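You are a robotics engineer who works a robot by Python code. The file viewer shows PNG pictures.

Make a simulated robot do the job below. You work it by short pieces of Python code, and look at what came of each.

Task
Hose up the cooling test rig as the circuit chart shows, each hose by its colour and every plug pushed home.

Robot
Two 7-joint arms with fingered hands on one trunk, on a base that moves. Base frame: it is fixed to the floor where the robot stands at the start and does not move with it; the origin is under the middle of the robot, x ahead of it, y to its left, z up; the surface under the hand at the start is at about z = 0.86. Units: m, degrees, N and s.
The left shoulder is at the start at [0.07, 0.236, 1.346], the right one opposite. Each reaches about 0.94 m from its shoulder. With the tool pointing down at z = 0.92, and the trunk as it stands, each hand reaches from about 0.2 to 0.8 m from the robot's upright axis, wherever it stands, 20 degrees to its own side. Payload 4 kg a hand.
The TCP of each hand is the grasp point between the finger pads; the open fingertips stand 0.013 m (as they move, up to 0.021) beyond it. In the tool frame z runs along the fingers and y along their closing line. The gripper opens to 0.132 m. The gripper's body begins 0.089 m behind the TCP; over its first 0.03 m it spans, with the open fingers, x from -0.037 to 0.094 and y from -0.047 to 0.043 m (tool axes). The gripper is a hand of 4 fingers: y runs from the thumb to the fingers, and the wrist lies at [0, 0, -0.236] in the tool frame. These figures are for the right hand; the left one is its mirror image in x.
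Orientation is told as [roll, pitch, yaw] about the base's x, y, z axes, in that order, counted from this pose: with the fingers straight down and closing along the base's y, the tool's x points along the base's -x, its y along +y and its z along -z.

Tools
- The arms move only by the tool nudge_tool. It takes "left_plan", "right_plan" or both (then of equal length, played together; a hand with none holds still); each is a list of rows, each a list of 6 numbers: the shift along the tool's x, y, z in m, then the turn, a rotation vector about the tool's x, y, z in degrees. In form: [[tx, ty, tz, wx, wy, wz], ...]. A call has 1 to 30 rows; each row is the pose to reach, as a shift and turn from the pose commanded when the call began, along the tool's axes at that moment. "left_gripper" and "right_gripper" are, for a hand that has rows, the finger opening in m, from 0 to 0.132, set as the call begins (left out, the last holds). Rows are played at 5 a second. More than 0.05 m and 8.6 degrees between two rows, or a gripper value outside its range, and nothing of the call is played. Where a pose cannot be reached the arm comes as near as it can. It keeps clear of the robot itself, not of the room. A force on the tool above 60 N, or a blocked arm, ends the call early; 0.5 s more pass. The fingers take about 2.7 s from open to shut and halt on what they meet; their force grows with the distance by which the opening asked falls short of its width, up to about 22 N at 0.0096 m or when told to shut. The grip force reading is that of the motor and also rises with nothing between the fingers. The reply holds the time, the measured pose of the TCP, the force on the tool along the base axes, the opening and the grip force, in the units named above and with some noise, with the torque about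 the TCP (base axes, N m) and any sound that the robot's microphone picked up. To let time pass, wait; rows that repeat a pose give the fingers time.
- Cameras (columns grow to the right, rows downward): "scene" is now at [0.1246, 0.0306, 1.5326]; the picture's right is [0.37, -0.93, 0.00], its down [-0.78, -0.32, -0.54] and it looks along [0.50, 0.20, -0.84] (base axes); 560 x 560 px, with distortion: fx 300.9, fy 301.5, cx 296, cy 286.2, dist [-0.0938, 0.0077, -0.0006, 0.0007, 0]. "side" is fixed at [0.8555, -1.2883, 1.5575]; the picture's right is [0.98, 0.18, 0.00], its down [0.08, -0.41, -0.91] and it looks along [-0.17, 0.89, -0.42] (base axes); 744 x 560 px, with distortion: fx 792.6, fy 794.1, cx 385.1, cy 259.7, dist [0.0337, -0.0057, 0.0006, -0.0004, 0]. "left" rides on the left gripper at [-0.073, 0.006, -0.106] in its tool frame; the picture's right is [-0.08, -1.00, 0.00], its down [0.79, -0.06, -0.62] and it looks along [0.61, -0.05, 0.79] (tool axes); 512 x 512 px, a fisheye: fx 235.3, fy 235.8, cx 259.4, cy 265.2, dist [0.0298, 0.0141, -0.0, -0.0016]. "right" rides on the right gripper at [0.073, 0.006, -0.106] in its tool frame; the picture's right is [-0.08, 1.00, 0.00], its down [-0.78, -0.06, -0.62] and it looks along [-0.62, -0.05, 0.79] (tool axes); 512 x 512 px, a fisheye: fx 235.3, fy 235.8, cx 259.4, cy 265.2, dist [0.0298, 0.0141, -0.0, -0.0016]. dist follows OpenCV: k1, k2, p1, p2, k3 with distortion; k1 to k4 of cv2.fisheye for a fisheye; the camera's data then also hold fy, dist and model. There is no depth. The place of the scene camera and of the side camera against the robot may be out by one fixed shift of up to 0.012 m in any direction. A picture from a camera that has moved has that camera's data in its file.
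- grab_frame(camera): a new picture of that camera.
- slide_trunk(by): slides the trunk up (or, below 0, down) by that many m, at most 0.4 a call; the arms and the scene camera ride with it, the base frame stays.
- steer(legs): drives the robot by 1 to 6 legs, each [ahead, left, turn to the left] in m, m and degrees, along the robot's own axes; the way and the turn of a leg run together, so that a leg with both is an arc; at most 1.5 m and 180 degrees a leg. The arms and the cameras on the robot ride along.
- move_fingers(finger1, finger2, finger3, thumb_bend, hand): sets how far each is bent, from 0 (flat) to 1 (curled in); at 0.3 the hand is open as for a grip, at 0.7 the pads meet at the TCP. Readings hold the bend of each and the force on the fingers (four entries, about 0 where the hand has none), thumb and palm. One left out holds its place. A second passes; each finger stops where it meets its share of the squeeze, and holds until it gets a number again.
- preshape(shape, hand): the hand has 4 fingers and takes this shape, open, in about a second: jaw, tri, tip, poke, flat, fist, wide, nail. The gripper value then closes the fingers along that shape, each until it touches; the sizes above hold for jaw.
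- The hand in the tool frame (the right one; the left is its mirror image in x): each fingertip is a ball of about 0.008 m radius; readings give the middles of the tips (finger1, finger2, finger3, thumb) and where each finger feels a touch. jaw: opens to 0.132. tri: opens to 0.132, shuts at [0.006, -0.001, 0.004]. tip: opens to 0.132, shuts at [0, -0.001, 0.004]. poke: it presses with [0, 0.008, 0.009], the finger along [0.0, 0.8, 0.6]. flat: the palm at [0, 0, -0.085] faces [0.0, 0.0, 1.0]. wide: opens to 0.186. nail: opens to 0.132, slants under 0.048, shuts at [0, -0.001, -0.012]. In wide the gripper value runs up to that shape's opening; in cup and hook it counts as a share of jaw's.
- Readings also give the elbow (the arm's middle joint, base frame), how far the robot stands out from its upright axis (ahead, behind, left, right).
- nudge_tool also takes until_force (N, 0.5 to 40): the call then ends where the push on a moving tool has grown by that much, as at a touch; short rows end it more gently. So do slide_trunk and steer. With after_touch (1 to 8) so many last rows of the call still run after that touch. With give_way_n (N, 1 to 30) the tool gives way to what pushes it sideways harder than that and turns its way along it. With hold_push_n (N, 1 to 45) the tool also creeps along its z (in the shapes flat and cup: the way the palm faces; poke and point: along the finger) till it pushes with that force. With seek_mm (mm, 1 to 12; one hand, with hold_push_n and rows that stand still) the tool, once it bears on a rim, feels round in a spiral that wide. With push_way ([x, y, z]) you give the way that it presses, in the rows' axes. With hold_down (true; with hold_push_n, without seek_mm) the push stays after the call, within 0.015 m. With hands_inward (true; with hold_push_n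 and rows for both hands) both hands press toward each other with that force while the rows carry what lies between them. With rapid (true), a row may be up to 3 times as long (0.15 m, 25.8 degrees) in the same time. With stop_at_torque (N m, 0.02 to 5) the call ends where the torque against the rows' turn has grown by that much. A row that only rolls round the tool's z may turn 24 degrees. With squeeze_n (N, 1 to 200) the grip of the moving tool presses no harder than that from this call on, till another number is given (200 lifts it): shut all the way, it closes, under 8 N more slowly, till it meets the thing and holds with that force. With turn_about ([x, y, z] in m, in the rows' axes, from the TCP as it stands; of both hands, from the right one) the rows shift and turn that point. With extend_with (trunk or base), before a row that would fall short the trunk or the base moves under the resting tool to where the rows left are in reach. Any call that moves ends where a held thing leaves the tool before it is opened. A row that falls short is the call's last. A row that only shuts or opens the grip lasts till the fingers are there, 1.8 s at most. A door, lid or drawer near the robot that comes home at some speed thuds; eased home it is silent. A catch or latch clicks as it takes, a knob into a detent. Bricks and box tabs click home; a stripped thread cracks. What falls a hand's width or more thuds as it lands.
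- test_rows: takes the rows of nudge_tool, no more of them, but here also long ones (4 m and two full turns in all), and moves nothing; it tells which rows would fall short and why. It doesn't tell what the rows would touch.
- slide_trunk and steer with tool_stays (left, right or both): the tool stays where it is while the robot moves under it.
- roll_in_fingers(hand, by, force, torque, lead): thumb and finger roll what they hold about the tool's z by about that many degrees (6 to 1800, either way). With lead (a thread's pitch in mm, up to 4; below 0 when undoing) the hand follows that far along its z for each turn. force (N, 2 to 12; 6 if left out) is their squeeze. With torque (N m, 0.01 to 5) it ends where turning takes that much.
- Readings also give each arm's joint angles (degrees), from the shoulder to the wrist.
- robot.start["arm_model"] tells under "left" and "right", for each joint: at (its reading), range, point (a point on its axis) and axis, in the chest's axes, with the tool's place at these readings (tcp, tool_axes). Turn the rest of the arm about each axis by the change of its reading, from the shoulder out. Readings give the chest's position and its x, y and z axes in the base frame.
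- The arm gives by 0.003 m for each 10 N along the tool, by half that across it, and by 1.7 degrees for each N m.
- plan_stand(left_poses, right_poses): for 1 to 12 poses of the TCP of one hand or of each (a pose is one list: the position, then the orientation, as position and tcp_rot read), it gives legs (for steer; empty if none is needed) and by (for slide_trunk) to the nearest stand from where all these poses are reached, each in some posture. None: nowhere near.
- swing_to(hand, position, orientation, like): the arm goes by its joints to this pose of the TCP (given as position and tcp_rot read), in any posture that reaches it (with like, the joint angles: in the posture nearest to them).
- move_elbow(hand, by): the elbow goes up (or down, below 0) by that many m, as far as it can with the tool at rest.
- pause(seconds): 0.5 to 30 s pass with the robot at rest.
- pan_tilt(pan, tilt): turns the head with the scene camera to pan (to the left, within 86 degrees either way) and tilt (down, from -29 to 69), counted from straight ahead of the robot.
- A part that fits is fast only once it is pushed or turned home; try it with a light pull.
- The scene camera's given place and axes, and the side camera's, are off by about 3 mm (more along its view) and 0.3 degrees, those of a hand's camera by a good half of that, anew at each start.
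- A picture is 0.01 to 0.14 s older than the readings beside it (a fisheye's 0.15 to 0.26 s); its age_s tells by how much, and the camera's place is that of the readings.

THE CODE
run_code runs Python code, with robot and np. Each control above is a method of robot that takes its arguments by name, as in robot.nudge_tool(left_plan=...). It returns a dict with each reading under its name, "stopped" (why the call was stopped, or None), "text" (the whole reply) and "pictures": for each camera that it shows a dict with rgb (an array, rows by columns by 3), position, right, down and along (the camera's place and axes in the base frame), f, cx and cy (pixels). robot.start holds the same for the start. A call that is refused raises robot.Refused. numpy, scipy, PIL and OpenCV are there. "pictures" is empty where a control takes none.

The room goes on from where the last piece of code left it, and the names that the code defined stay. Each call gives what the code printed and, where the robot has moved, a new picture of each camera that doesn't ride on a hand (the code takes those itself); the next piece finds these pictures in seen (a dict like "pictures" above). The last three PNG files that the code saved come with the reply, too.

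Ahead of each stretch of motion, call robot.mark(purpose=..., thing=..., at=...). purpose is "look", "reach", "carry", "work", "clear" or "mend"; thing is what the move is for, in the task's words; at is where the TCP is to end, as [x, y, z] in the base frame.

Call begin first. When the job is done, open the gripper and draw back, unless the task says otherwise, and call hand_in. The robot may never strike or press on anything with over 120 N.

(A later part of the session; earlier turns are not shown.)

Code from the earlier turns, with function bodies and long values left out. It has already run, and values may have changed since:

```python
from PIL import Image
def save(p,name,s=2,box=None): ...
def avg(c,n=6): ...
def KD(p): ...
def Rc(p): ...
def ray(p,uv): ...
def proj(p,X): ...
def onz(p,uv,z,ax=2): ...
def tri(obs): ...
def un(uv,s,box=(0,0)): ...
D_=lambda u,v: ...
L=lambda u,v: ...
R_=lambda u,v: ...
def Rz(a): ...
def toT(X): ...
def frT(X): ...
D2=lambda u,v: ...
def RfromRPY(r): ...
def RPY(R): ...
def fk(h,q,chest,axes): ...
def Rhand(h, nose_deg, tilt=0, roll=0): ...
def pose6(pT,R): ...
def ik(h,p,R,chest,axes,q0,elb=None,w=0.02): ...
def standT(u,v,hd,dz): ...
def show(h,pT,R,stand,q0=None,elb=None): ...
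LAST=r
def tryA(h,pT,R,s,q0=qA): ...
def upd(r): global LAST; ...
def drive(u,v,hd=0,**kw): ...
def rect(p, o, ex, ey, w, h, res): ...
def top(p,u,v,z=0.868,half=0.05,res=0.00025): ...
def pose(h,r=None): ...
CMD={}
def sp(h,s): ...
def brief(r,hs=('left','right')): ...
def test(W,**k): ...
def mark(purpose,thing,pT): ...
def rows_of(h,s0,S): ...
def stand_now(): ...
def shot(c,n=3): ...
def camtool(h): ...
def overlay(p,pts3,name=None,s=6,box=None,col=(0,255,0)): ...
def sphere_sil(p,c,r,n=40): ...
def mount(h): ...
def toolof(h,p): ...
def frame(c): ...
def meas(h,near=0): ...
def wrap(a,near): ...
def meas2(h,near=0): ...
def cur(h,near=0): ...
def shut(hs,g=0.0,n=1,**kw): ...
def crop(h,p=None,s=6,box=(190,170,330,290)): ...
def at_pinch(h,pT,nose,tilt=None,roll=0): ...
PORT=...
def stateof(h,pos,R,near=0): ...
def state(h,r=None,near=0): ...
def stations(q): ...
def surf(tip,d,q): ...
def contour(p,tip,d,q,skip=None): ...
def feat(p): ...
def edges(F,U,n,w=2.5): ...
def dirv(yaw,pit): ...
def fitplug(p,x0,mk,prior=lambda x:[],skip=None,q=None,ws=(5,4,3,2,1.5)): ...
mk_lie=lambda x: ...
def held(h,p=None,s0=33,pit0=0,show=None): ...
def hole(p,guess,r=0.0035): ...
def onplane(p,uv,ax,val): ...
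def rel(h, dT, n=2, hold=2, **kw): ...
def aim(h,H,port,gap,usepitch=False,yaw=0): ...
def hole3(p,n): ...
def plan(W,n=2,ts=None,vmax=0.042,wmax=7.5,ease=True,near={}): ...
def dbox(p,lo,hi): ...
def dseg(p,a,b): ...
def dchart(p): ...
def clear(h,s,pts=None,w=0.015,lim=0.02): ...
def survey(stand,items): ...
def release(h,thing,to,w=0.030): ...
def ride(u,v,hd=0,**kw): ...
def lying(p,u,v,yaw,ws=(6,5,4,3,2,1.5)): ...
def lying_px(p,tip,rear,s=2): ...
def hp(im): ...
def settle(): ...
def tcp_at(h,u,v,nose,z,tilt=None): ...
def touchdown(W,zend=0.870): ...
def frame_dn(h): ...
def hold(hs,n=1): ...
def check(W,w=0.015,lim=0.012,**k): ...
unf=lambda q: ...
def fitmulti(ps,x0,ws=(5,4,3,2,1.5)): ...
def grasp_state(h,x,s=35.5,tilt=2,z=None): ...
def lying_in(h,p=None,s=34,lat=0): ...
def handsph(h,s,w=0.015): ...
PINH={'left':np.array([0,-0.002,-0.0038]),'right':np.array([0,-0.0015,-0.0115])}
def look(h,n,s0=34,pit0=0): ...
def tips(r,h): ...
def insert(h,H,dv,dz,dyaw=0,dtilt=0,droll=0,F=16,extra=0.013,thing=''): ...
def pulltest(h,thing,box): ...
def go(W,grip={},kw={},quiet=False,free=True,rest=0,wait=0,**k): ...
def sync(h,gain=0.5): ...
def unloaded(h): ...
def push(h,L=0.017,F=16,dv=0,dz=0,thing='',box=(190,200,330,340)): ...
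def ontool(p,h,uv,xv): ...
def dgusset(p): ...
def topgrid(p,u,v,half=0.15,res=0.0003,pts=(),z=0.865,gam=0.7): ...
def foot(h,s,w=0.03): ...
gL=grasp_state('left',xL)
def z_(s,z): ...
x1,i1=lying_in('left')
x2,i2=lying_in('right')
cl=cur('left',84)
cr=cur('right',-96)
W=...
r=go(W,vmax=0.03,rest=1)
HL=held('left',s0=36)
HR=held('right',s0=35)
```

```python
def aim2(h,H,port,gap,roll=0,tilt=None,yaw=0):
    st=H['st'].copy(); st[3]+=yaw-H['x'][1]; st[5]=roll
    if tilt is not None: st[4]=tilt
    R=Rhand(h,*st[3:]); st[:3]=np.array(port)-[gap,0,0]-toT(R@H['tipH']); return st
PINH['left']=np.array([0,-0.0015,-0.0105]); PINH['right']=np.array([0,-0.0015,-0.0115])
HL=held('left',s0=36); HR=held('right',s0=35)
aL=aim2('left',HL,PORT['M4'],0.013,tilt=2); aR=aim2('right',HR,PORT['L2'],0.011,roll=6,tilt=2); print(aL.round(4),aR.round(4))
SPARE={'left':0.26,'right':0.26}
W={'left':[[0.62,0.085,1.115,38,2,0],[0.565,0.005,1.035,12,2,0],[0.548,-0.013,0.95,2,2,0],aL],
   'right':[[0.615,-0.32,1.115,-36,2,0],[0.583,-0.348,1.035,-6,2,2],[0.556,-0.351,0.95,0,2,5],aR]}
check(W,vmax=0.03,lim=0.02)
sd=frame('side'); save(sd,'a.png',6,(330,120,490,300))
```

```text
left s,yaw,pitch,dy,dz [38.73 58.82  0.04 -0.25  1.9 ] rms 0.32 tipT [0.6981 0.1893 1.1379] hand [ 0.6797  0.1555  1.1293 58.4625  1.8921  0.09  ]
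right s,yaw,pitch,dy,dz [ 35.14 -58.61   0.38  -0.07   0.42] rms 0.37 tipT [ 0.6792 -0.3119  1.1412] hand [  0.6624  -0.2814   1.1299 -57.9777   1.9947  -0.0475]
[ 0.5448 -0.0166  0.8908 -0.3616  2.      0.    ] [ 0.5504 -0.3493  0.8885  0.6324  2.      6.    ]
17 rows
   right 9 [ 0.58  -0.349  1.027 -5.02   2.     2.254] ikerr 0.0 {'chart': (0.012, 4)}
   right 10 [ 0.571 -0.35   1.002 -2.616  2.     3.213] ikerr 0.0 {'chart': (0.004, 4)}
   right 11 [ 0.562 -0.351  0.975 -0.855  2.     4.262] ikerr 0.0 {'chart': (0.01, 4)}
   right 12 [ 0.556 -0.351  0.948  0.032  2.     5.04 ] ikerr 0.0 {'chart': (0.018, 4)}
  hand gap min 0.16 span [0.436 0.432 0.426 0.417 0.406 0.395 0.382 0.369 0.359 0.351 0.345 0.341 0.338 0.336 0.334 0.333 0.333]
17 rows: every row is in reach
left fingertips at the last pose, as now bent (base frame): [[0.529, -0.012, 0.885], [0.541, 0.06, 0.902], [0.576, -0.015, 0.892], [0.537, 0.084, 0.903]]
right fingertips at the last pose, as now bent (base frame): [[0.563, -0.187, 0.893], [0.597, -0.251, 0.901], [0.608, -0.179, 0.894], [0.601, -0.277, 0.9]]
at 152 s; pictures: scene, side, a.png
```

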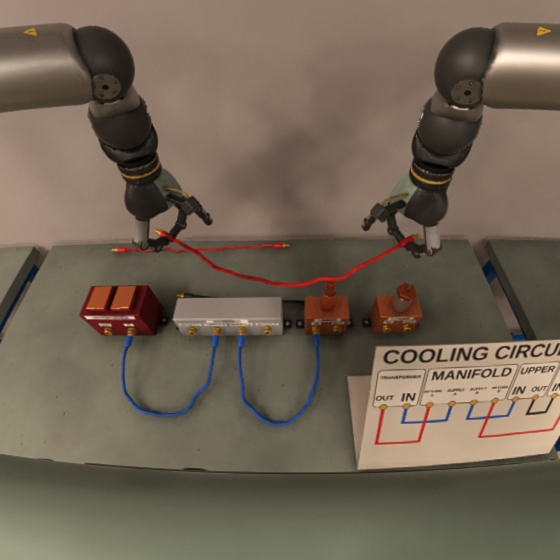

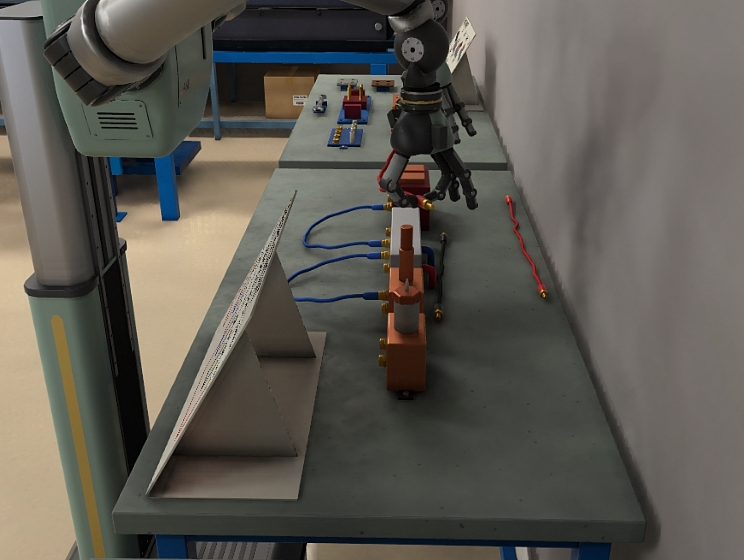

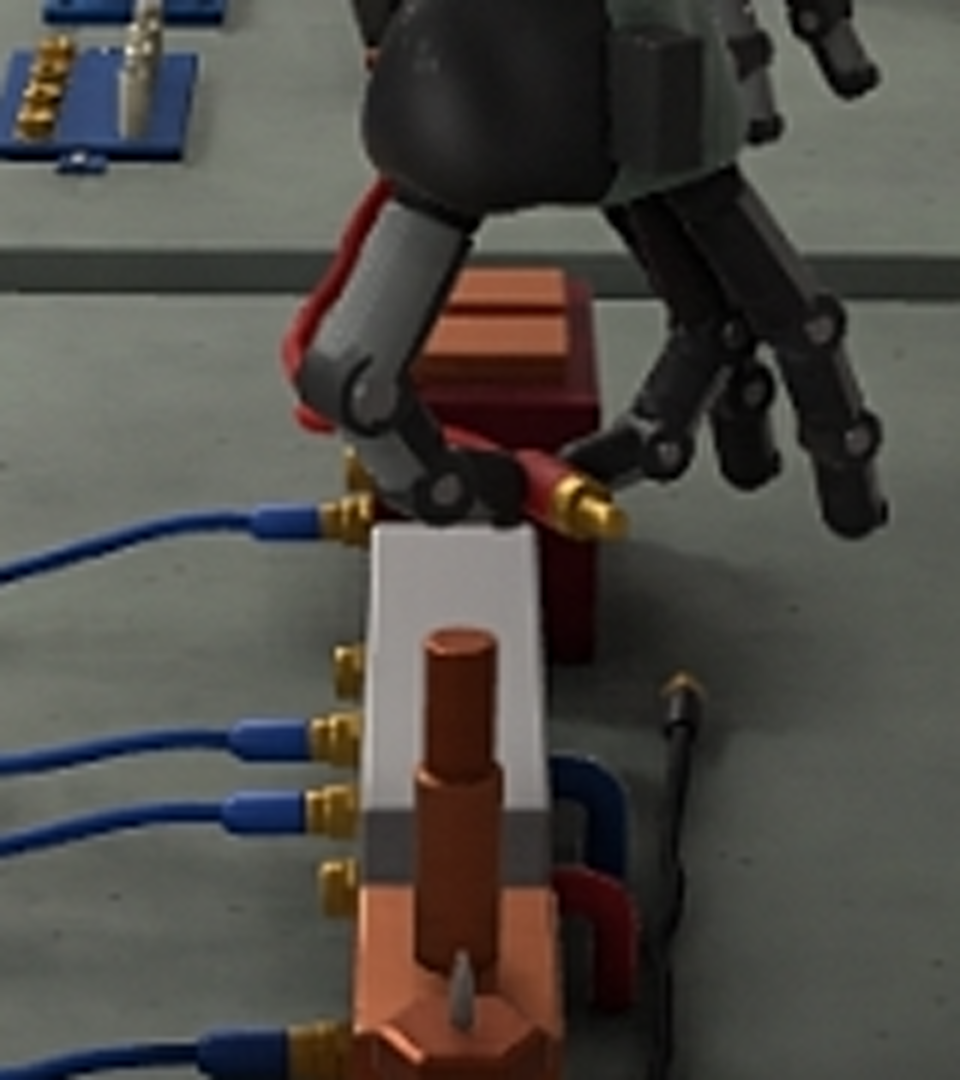

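```python
W={'left':[[0.62,0.085,1.115,38,2,0],[0.568,0.007,1.04,12,2,0],[0.555,-0.007,0.995,5,2,0],[0.547,-0.014,0.945,1,2,0],aL],
   'right':[[0.615,-0.32,1.115,-36,2,0],[0.588,-0.348,1.04,-6,2,2],[0.581,-0.351,0.995,-1,2,4],[0.559,-0.351,0.945,0,2,5.5],aR]}
check(W,vmax=0.027,lim=0.014)
mark('carry','middle red hose to RETURN B and LOWER OUT',aR)
r=go(W,vmax=0.027,rest=2)
for h in ('left','right'): tips(r,h)
H=look('right','L2',s0=35); save(H['p'],'c.png',2)
```

```text
18 rows
   right 10 [ 0.584 -0.35   1.013 -2.23   2.     3.231] ikerr 0.0 {'chart': (0.013, 4)}
  hand gap min 0.16 span [0.436 0.433 0.427 0.418 0.408 0.397 0.385 0.373 0.362 0.354 0.348 0.344 0.34  0.337 0.335 0.334 0.333 0.333]
18 rows: every row is in reach
left fingertips at the last pose, as now bent (base frame): [[0.529, -0.012, 0.885], [0.541, 0.06, 0.902], [0.576, -0.015, 0.892], [0.537, 0.084, 0.903]]
right fingertips at the last pose, as now bent (base frame): [[0.563, -0.187, 0.893], [0.597, -0.251, 0.901], [0.608, -0.179, 0.894], [0.601, -0.277, 0.9]]
t 156.5 stopped: None
  left T [ 0.5442 -0.016   0.8901 -0.2     1.9     0.    ] F [ 0.3  0.4 -0.5] w 0.0081 g 21.9 q [  96   14 -127  115  -55  -11   96] elb [0.565 0.214 1.369]
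  right T [ 0.5505 -0.3511  0.8873  0.7064  1.9112  6.1966] F [ 0.3 -0.6 -0.4] w 0.0085 g 22.3 q [  91   58 -122  119  -55  -13   55] elb [ 0.417 -0.601  1.338]
  >> ["left joints allow a turn about the tool's z of: [270.0, -80.0]", "right joints allow a turn about the tool's z of: [120.0, -230.0]"]
   left ff [0.0, 18.5, 0.0, 0.1, 17.9, 0.0] touch [None, [0.0003, 0.0051, -0.0097], None, [0.0, -0.0095, -0.011]] bend [0.25, 0.74, 0.15, 0.9]
   right ff [0.1, 18.7, 0.1, 0.1, 18.9, 0.1] touch [None, [-0.0002, 0.0048, -0.0119], None, [-0.0008, -0.0087, -0.0115]] bend [0.26, 0.74, 0.26, 0.9]
right s,yaw,pitch,dy,dz [36.6  -1.74 -0.49  0.41  0.05] rms 0.6 tipT [ 0.5871 -0.3532  0.8994] hand [ 0.5509 -0.3498  0.8885  0.6991  1.964   6.2219]
hole [ 0.5976 -0.3486  0.9015] hole-tip (mm) [10.5  4.6  2.1]
at 160 s; pictures: scene, side, a.png, b.png, c.png
```

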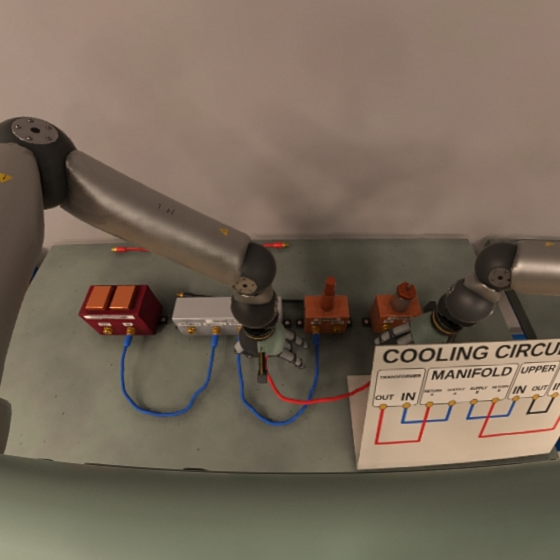

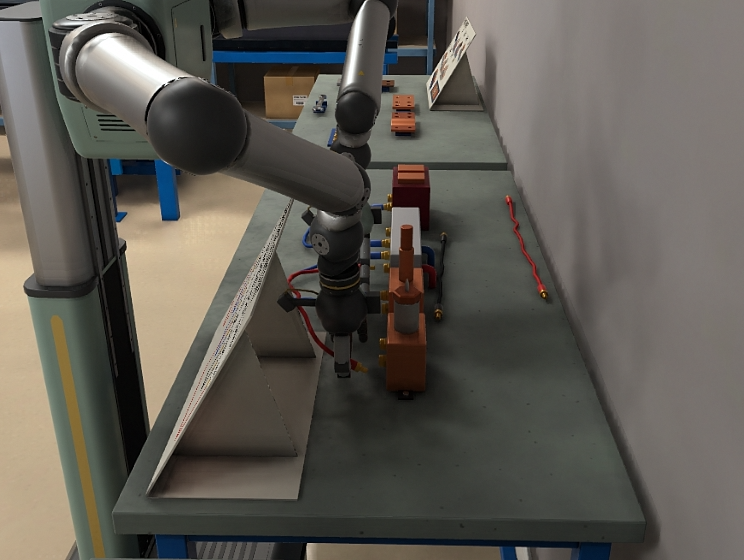

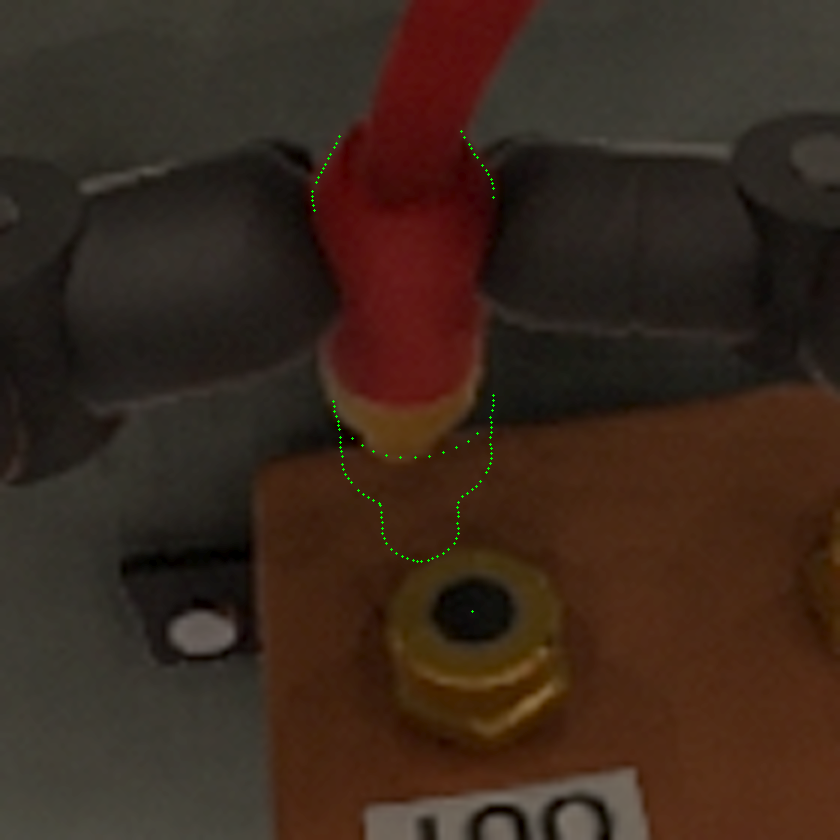

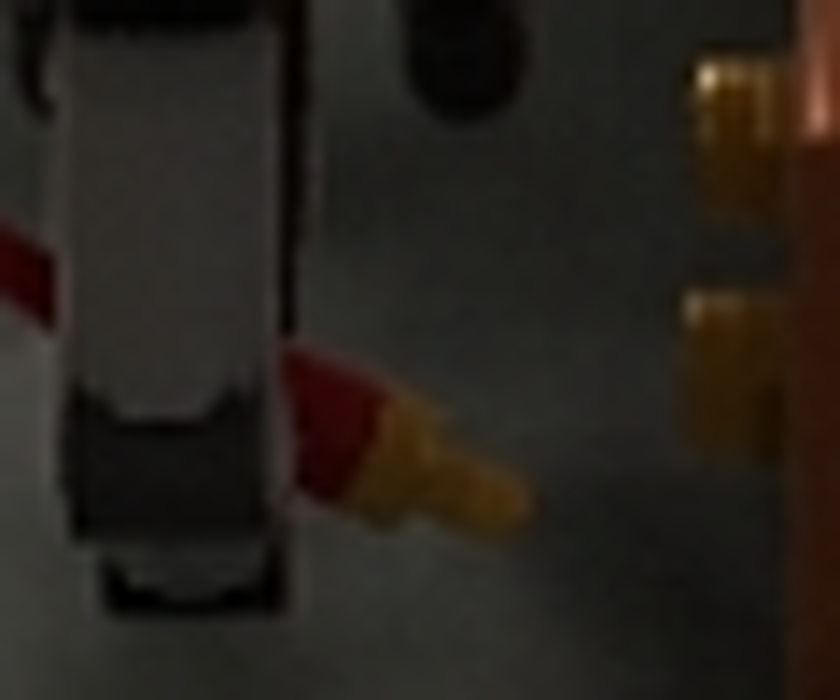

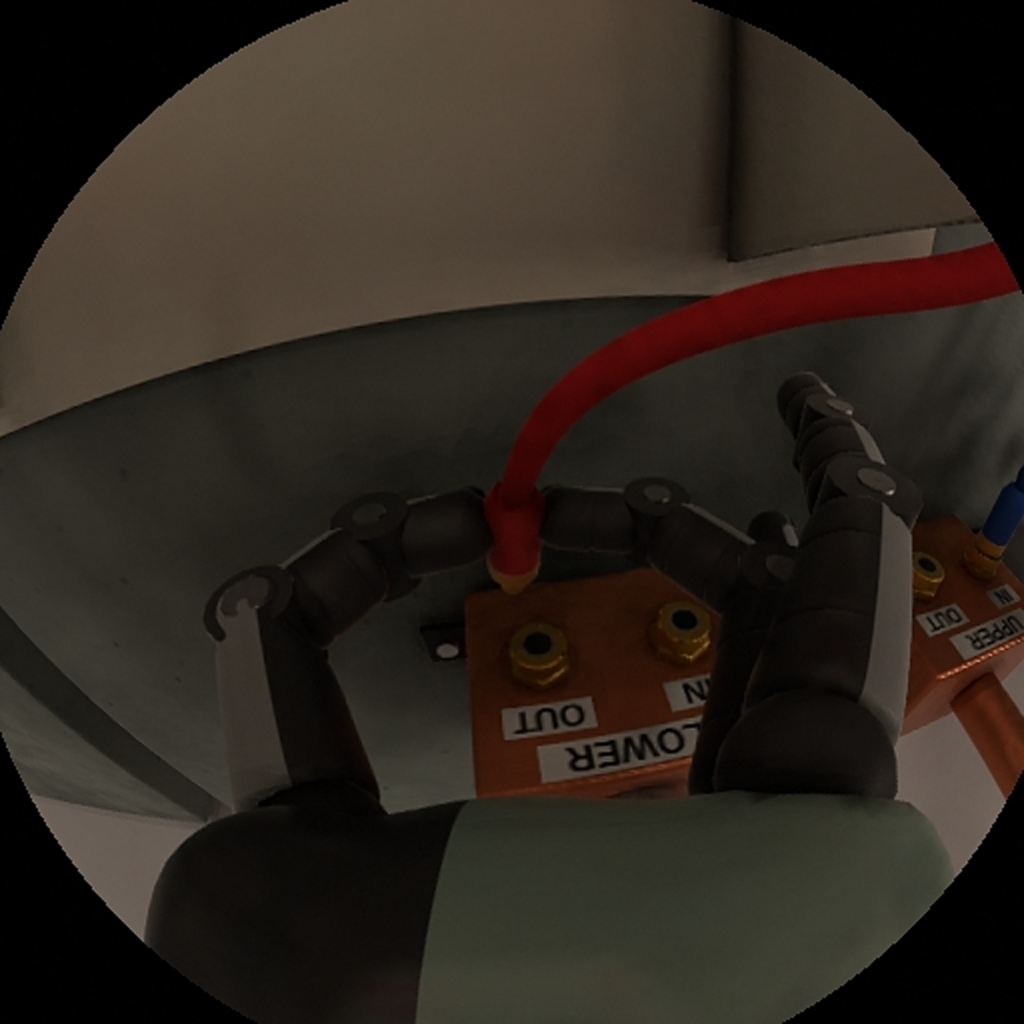

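```python
sd=frame('side'); save(sd,'a.png',7,(240,220,400,400))
pl=frame_dn('left'); save(pl,'b.png',2)
sc=frame('scene'); save(sc,'c.png',5,(220,300,440,470))
H=held('right',s0=35,pit0=-28); HL=held('left',s0=37,pit0=0)
print(LAST['text'])
```

```text
right s,yaw,pitch,dy,dz [ 35.9   -0.14 -32.97   0.35   0.02] rms 0.42 tipT [ 0.5816 -0.3521  0.881 ] hand [ 0.5518 -0.3496  0.8893  0.6854  1.9903  6.1888]
left s,yaw,pitch,dy,dz [36.79  0.67 -1.55 -0.29  0.98] rms 0.38 tipT [ 0.5812 -0.0124  0.8996] hand [ 0.5447 -0.0146  0.8911 -0.2448  1.8903 -0.0013]
time_s: 156.5
left_position: [0.54, 0.0693, 0.8901]
left_tcp_rot: [0.0, 1.9, -171.2]
left_wrist_force: [0.2, 0.4, -0.5]
left_mean force: [0.17, -0.05, -0.15]
left_moment: [0.0, 0.01, 0.02]
left_grip_width: 0.0081
left_gripper_force: 21.9
left_shape: nail
left_bend: [0.25, 0.74, 0.15, 0.9]
left_finger forces: [0.0, 18.5, 0.0, 0.1, 17.9, 0.0]
left_fingertips: [[-0.0229, 0.0794, 0.0035], [0.0001, 0.0094, -0.0123], [0.0232, 0.0889, -0.001], [0.0002, -0.0155, -0.0124]]
left_touch: [-, [0.0003, 0.0051, -0.0097], -, [0.0, -0.0095, -0.011]]
left_joint angles: [96.1, 14.2, -127.2, 114.9, -55.0, -10.8, 96.3]
left_elbow: [0.5249, 0.2994, 1.3688]
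right_position: [0.5987, -0.2607, 0.8873]
right_tcp_rot: [6.2, -1.9, 9.5]
right_wrist_force: [0.4, -0.5, -0.4]
right_mean force: [0.73, 0.22, -0.15]
right_moment: [-0.04, 0.05, 0.0]
right_grip_width: 0.0085
right_gripper_force: 22.3
right_shape: nail
right_bend: [0.26, 0.74, 0.26, 0.9]
right_finger forces: [0.1, 18.7, 0.1, 0.1, 18.9, 0.1]
right_fingertips: [[0.0236, 0.0773, 0.0029], [-0.0007, 0.0101, -0.0121], [-0.0232, 0.0792, 0.0029], [-0.0002, -0.0157, -0.0135]]
right_touch: [-, [-0.0002, 0.0048, -0.0119], -, [-0.0008, -0.0087, -0.0115]]
right_joint angles: [90.9, 58.3, -122.5, 119.4, -55.0, -12.7, 54.6]
right_elbow: [0.506, -0.5281, 1.3379]
left joints allow a turn about the tool's z of: [270.0, -80.0]
right joints allow a turn about the tool's z of: [120.0, -230.0]
trunk travel left (down, up): [-0.835, 0.105]
robot x, y, heading: [0.1596, -0.0587, 8.4]
stands out: [0.479, 0.288, 0.369, 0.598]
chest position: [0.1641, -0.0573, 1.3517]
chest axes: [[0.9891, 0.147, -0.0036], [-0.147, 0.9891, 0.001], [0.0037, -0.0004, 1.0]]
head pan, tilt: [0.0, 55.0]
at 167 s; pictures: a.png, b.png, c.png
```

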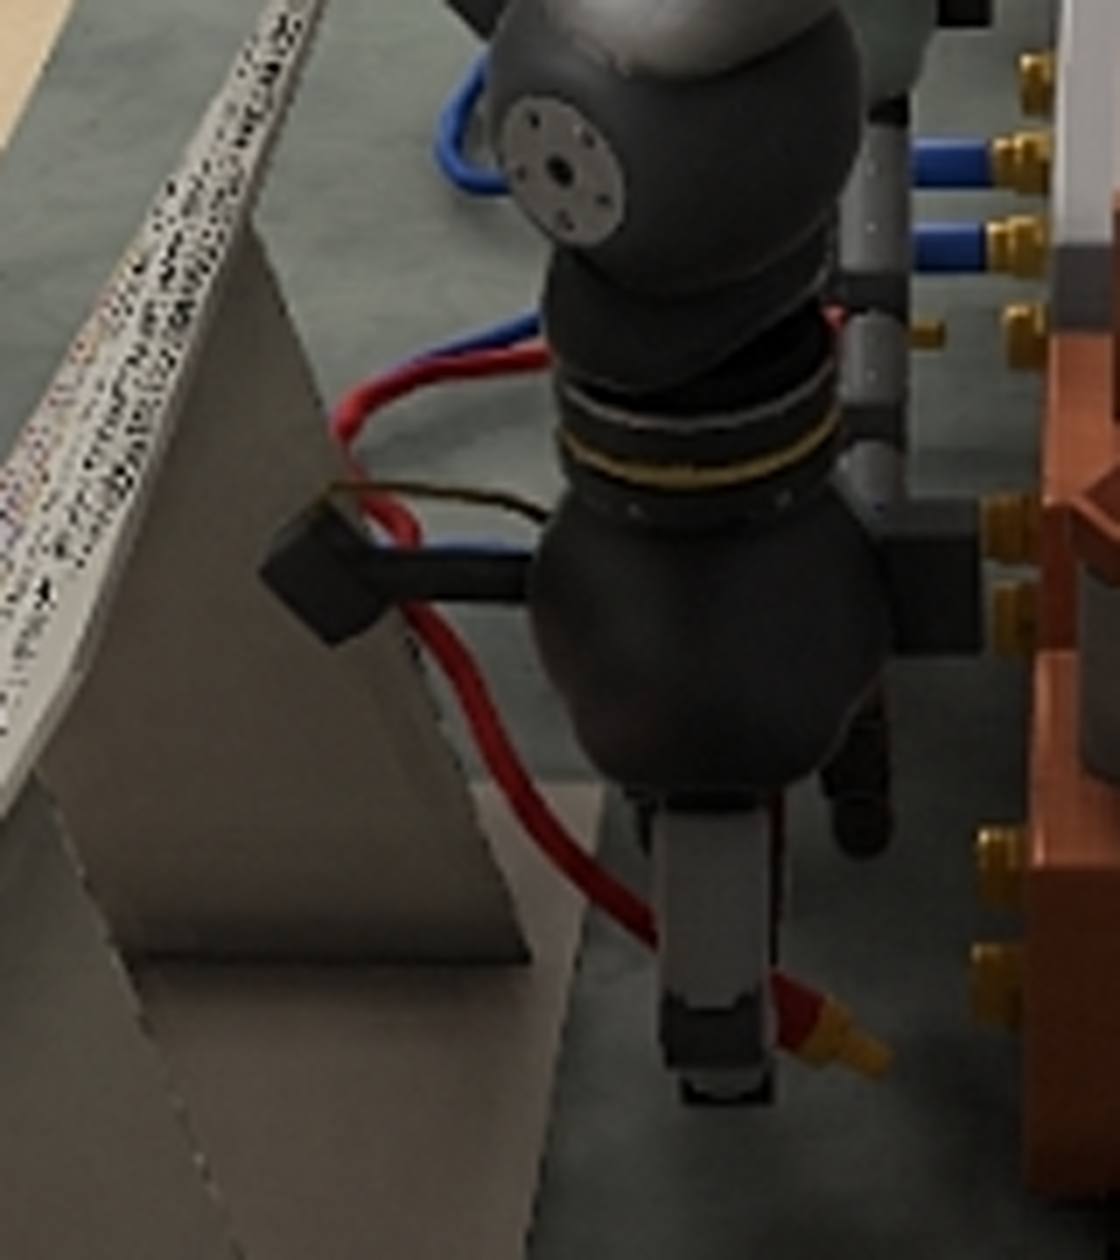

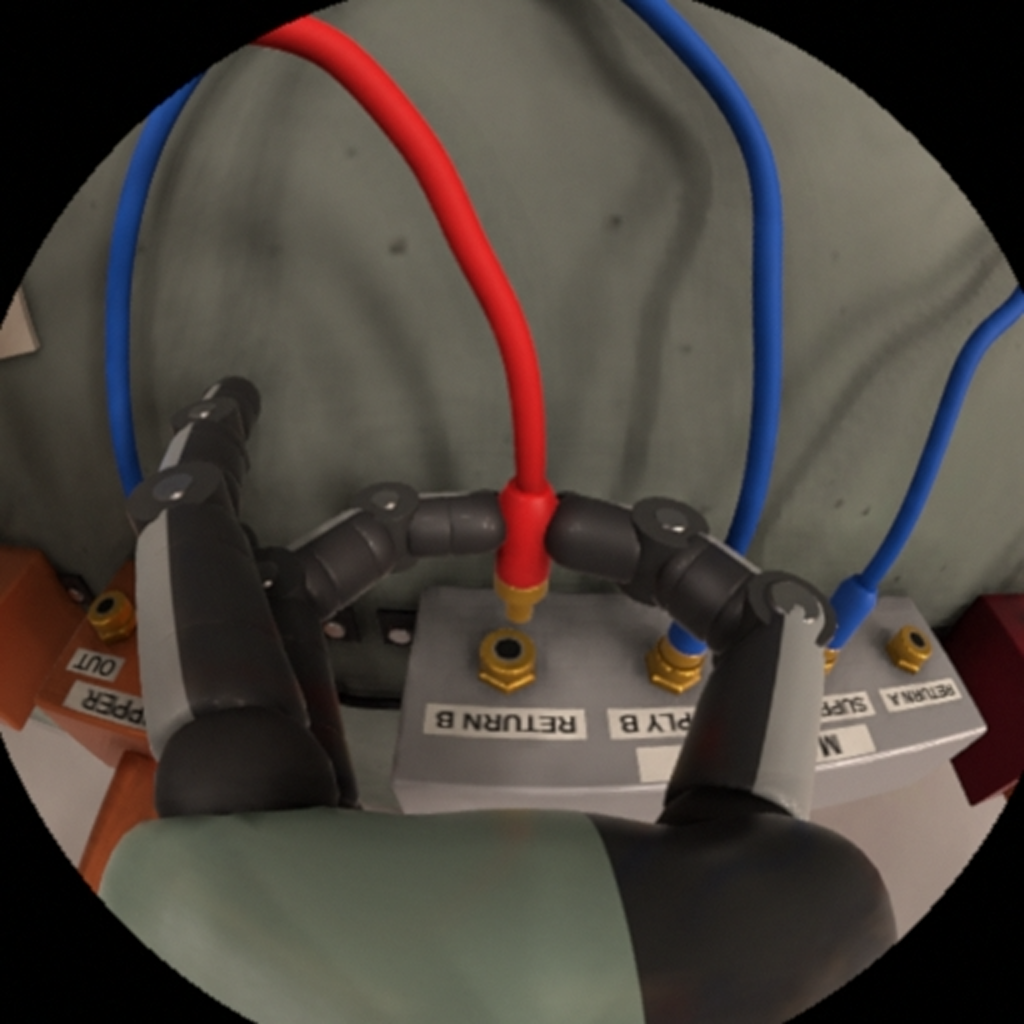

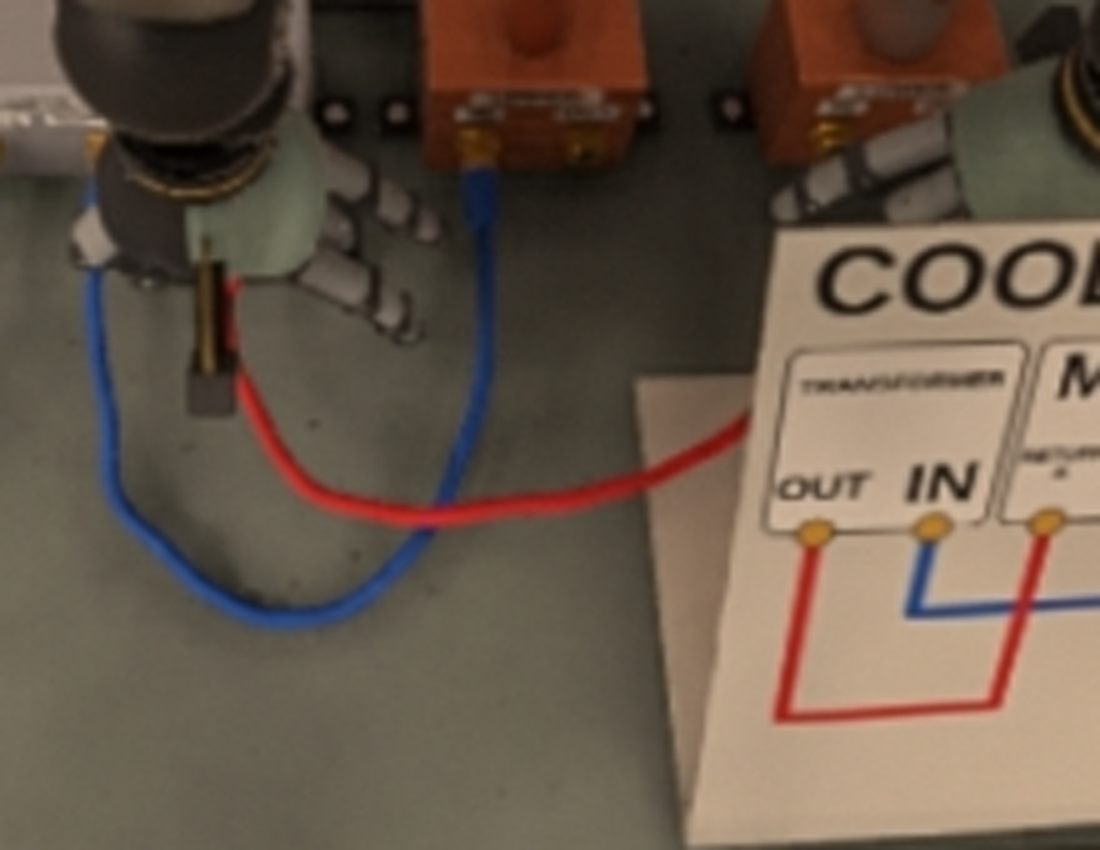

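```python
HL=look('left','M4',s0=37); 
sd=frame('side'); 
# side view: nose tip against socket mouth
uvt=proj(sd,frT(HL['tip'])); uvh=proj(sd,frT(HL['hole'])); print(uvt,uvh)
print('chart corner',onplane(frame('scene'),un((637,378),5,(220,300)),2,0.862).round(4))
```

```text
left s,yaw,pitch,dy,dz [36.94  0.65 -1.39 -0.29  1.14] rms 0.35 tipT [ 0.5812 -0.0137  0.8991] hand [ 0.5446 -0.0159  0.8907 -0.2448  1.8903 -0.0013]
hole [ 0.5973 -0.0158  0.9011] hole-tip (mm) [16.1 -2.1  1.9]
[373.7407 267.9538] [381.9753 267.6121]
chart corner [ 0.5053 -0.2022  0.862 ]
at 167 s; pictures: a.png, b.png
```

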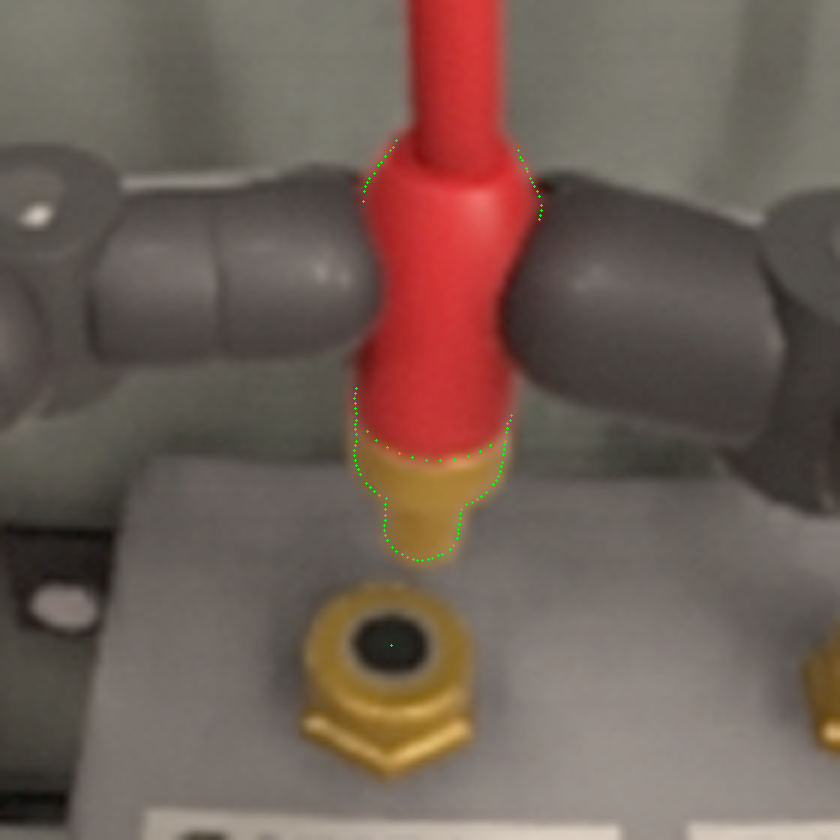

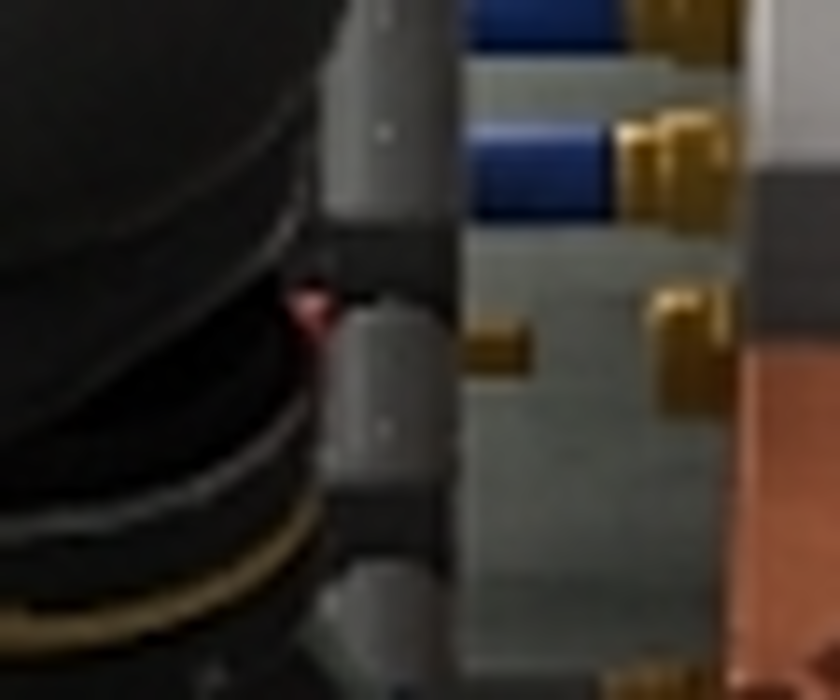

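```python
r=insert('left',HL,-0.0022,0.0,dyaw=-0.5,thing='red hose plug into RETURN B')
brief(r,['right']); save(frame('side'),'b.png',7,(240,220,400,400))
```

```text
t 169.9 stopped: stopped in row 12 (left hand): the force on the tool changed by as much as was asked; the commanded pose now lies on the row's line, as far along as the tool got heard: snap
  left T [ 0.5753 -0.0174  0.8905 -0.8948  1.5     0.1999] F [-4.   0.5  0.7] w 0.0073 g 21.6 q [  96   14 -126  109  -55   -7   91] elb [0.562 0.212 1.369]
  >> ["left joints allow a turn about the tool's z of: [270.0, -90.0]", 'heard: snap', "stopped in row 12 (left hand): the force on the tool changed by as much as was asked; the commanded pose now lies on the row's line, as far along as the tool got"]
  depth est (mm) 14.7 hand [ 0.5754 -0.017   0.8912 -0.9102  1.4541  0.0868]
   left ff [0.0, 20.6, 0.0, 0.1, 19.6, 0.1] touch [None, [0.0, 0.0048, -0.0103], None, [0.0001, -0.0092, -0.0117]] bend [0.27, 0.74, 0.15, 0.9]
t 169.9 stopped: stopped in row 12 (left hand): the force on the tool changed by as much as was asked; the commanded pose now lies on the row's line, as far along as the tool got heard: snap
  right T [ 0.5506 -0.351   0.8877  0.7064  1.9112  6.1966] F [-0.  -0.2 -1.3] w 0.0082 g 21.9 q [  91   58 -122  119  -55  -13   55] elb [ 0.419 -0.602  1.338]
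  >> ["left joints allow a turn about the tool's z of: [270.0, -90.0]", 'heard: snap', "stopped in row 12 (left hand): the force on the tool changed by as much as was asked; the commanded pose now lies on the row's line, as far along as the tool got"]
at 171 s; pictures: scene, side, a.png, b.png
```

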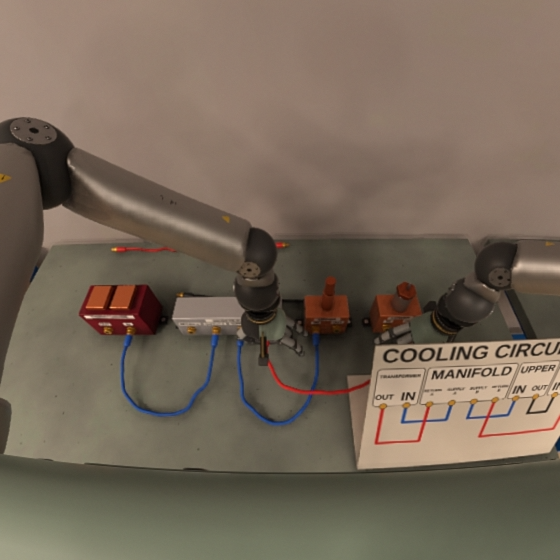

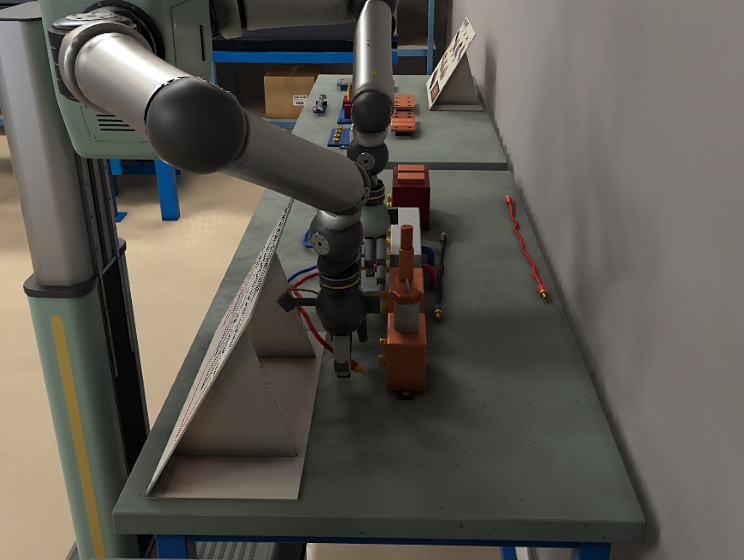

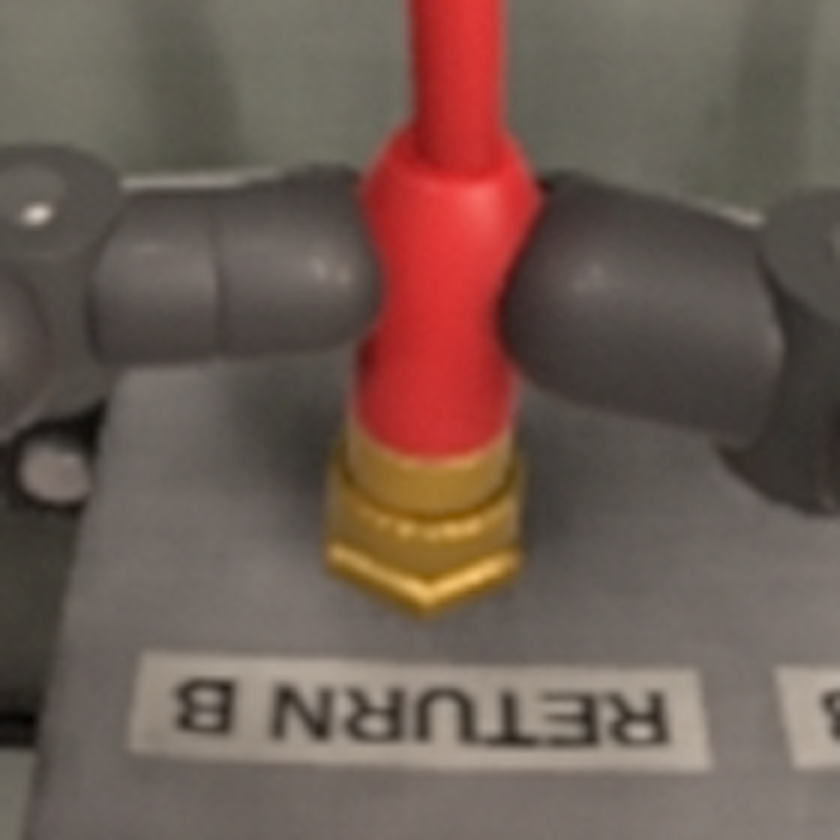

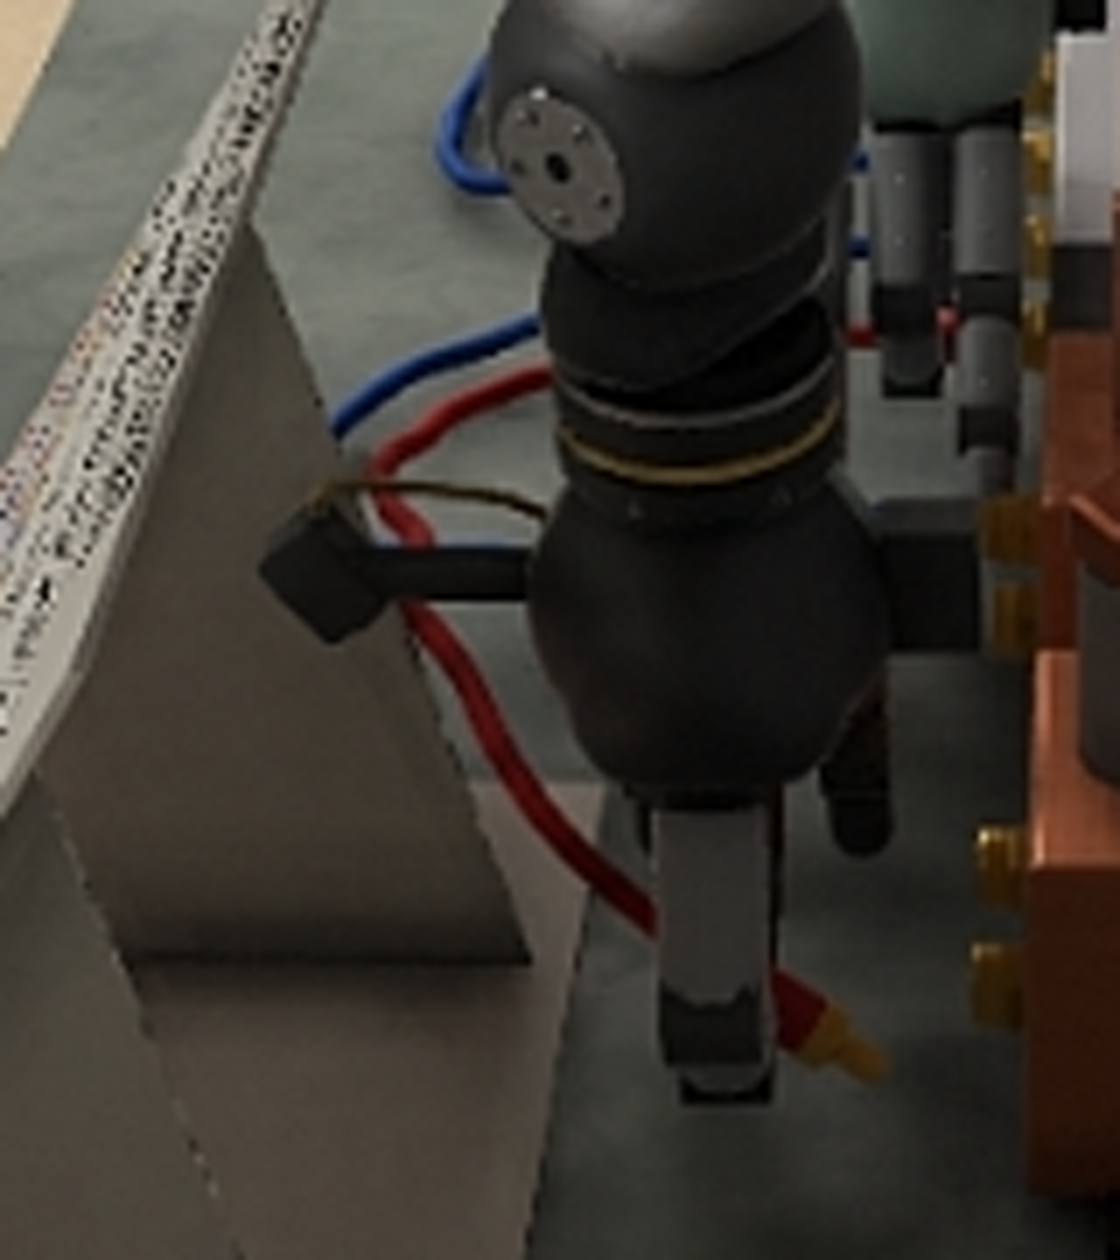

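```python
r=pulltest('left','red hose plug in RETURN B',HL['box']); tips(r,'left')
H=look('right','L2',s0=35,pit0=-37)
sd=frame('side'); print('gusset contact',onplane(sd,un((400,590),7,(240,220)),1,-0.283).round(3))
```

```text
t 171.7 stopped: None
  left T [ 0.5749 -0.0173  0.8907 -0.6965  2.      0.0999] F [ 5.  -0.2 -0.2] w 0.007 g 22.4 q [  96   14 -126  110  -55   -8   92] elb [0.563 0.212 1.37 ]
  >> ["left joints allow a turn about the tool's z of: [270.0, -90.0]"]
  moved (mm) [-0.7  0.2 -0.1]
   left ff [0.1, 20.2, 0.0, 0.1, 18.9, 0.0] touch [None, [0.0001, 0.0056, -0.01], None, [-0.0007, -0.0097, -0.0109]] bend [0.27, 0.74, 0.15, 0.9]
right s,yaw,pitch,dy,dz [ 35.86  -0.53 -33.69   0.41   0.03] rms 0.31 tipT [ 0.5803 -0.3524  0.8799] hand [ 0.5509 -0.3498  0.8885  0.6972  1.9892  6.1916]
hole [ 0.5974 -0.3486  0.9012] hole-tip (mm) [17.1  3.8 21.3]
gusset contact [ 0.469 -0.283  0.961]
at 173 s; pictures: scene, side, a.png, b.png
```

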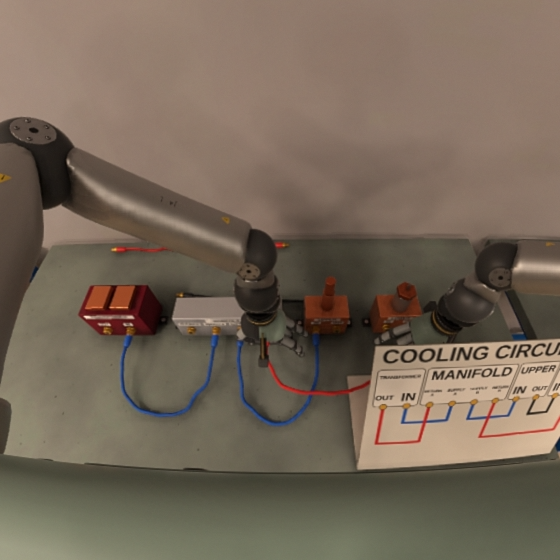

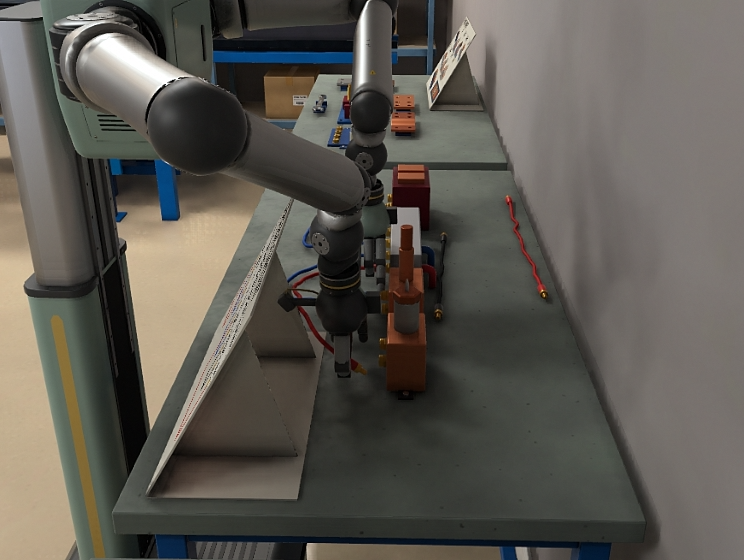

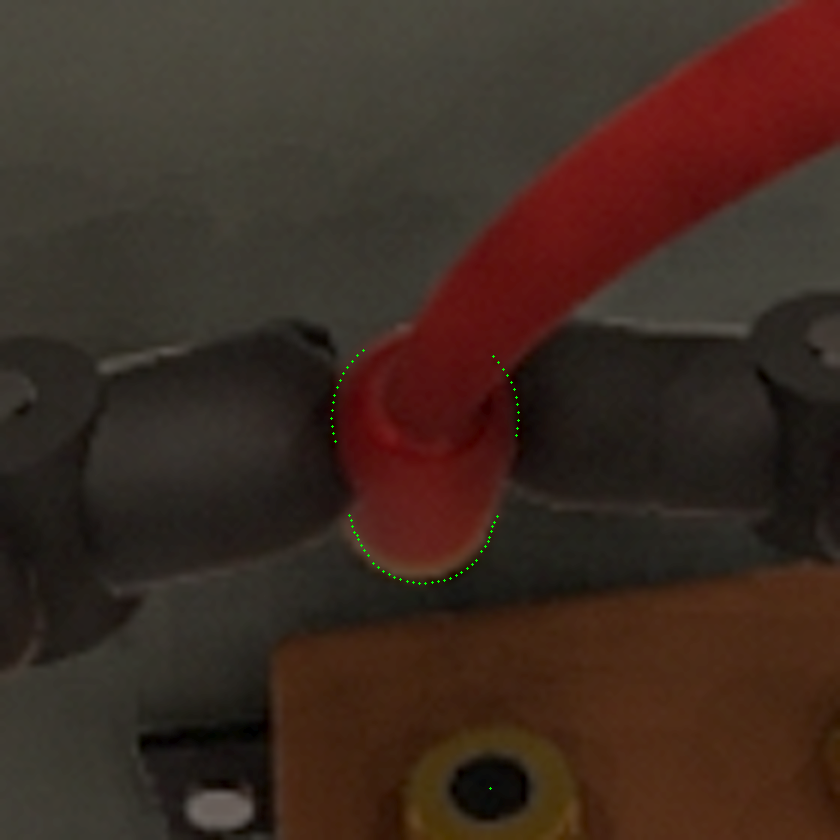

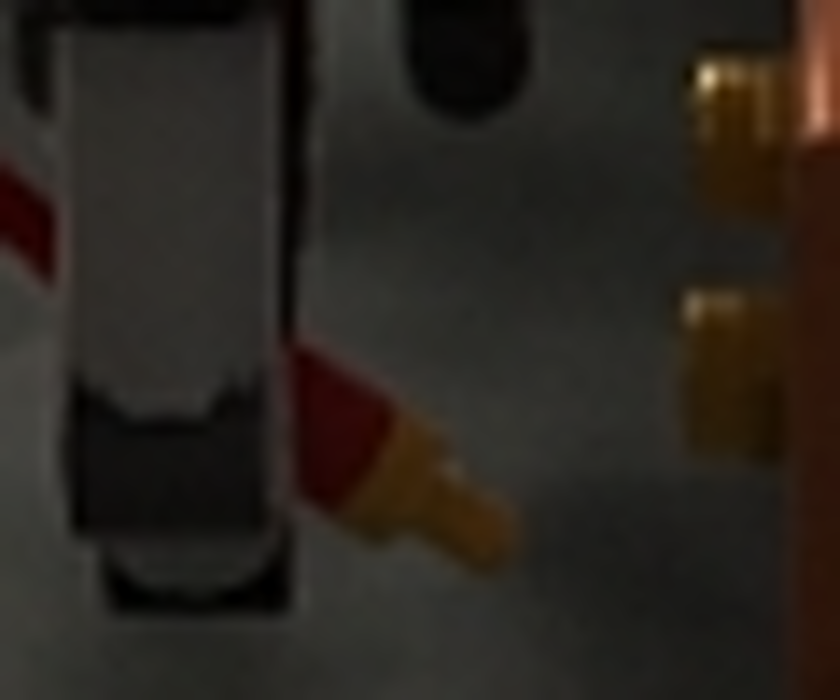

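```python
c=cur('right'); R0_=Rhand('right',*c[3:]); t=c.copy(); t[5]=3; R1=Rhand('right',*t[3:])
t[:3]+=np.array([0.009,0.0035,0.0215])-toT((R1-R0_)@H['tipH'])
mark('mend','red hose plug pitched in the pinch: nose to LOWER OUT',t)
r=go({'right':[t]},n=3,rest=2); tips(r,'right')
H=look('right','L2',s0=35,pit0=-33)
```

```text
t 174.7 stopped: None
  right T [ 0.5604 -0.3452  0.9085  0.6118  2.0031  3.198 ] F [ 0.4  0.3 -0.6] w 0.0081 g 21.7 q [  94   55 -121  121  -60  -12   60] elb [ 0.435 -0.591  1.348]
  >> ["right joints allow a turn about the tool's z of: [110.0, -230.0]"]
   right ff [0.2, 18.6, 0.0, 0.2, 18.6, 0.0] touch [None, [0.0, 0.0046, -0.0124], None, [0.0005, -0.0083, -0.0128]] bend [0.26, 0.74, 0.26, 0.9]
right s,yaw,pitch,dy,dz [ 37.48  -4.3  -32.04   0.36  -0.06] rms 0.41 tipT [ 0.5913 -0.3494  0.9014] hand [ 0.56   -0.3452  0.9098  0.6065  2.0563  3.2024]
hole [ 0.5985 -0.3493  0.9019] hole-tip (mm) [7.2 0.1 0.5]
at 175 s; pictures: scene, side, a.png, b.png
```

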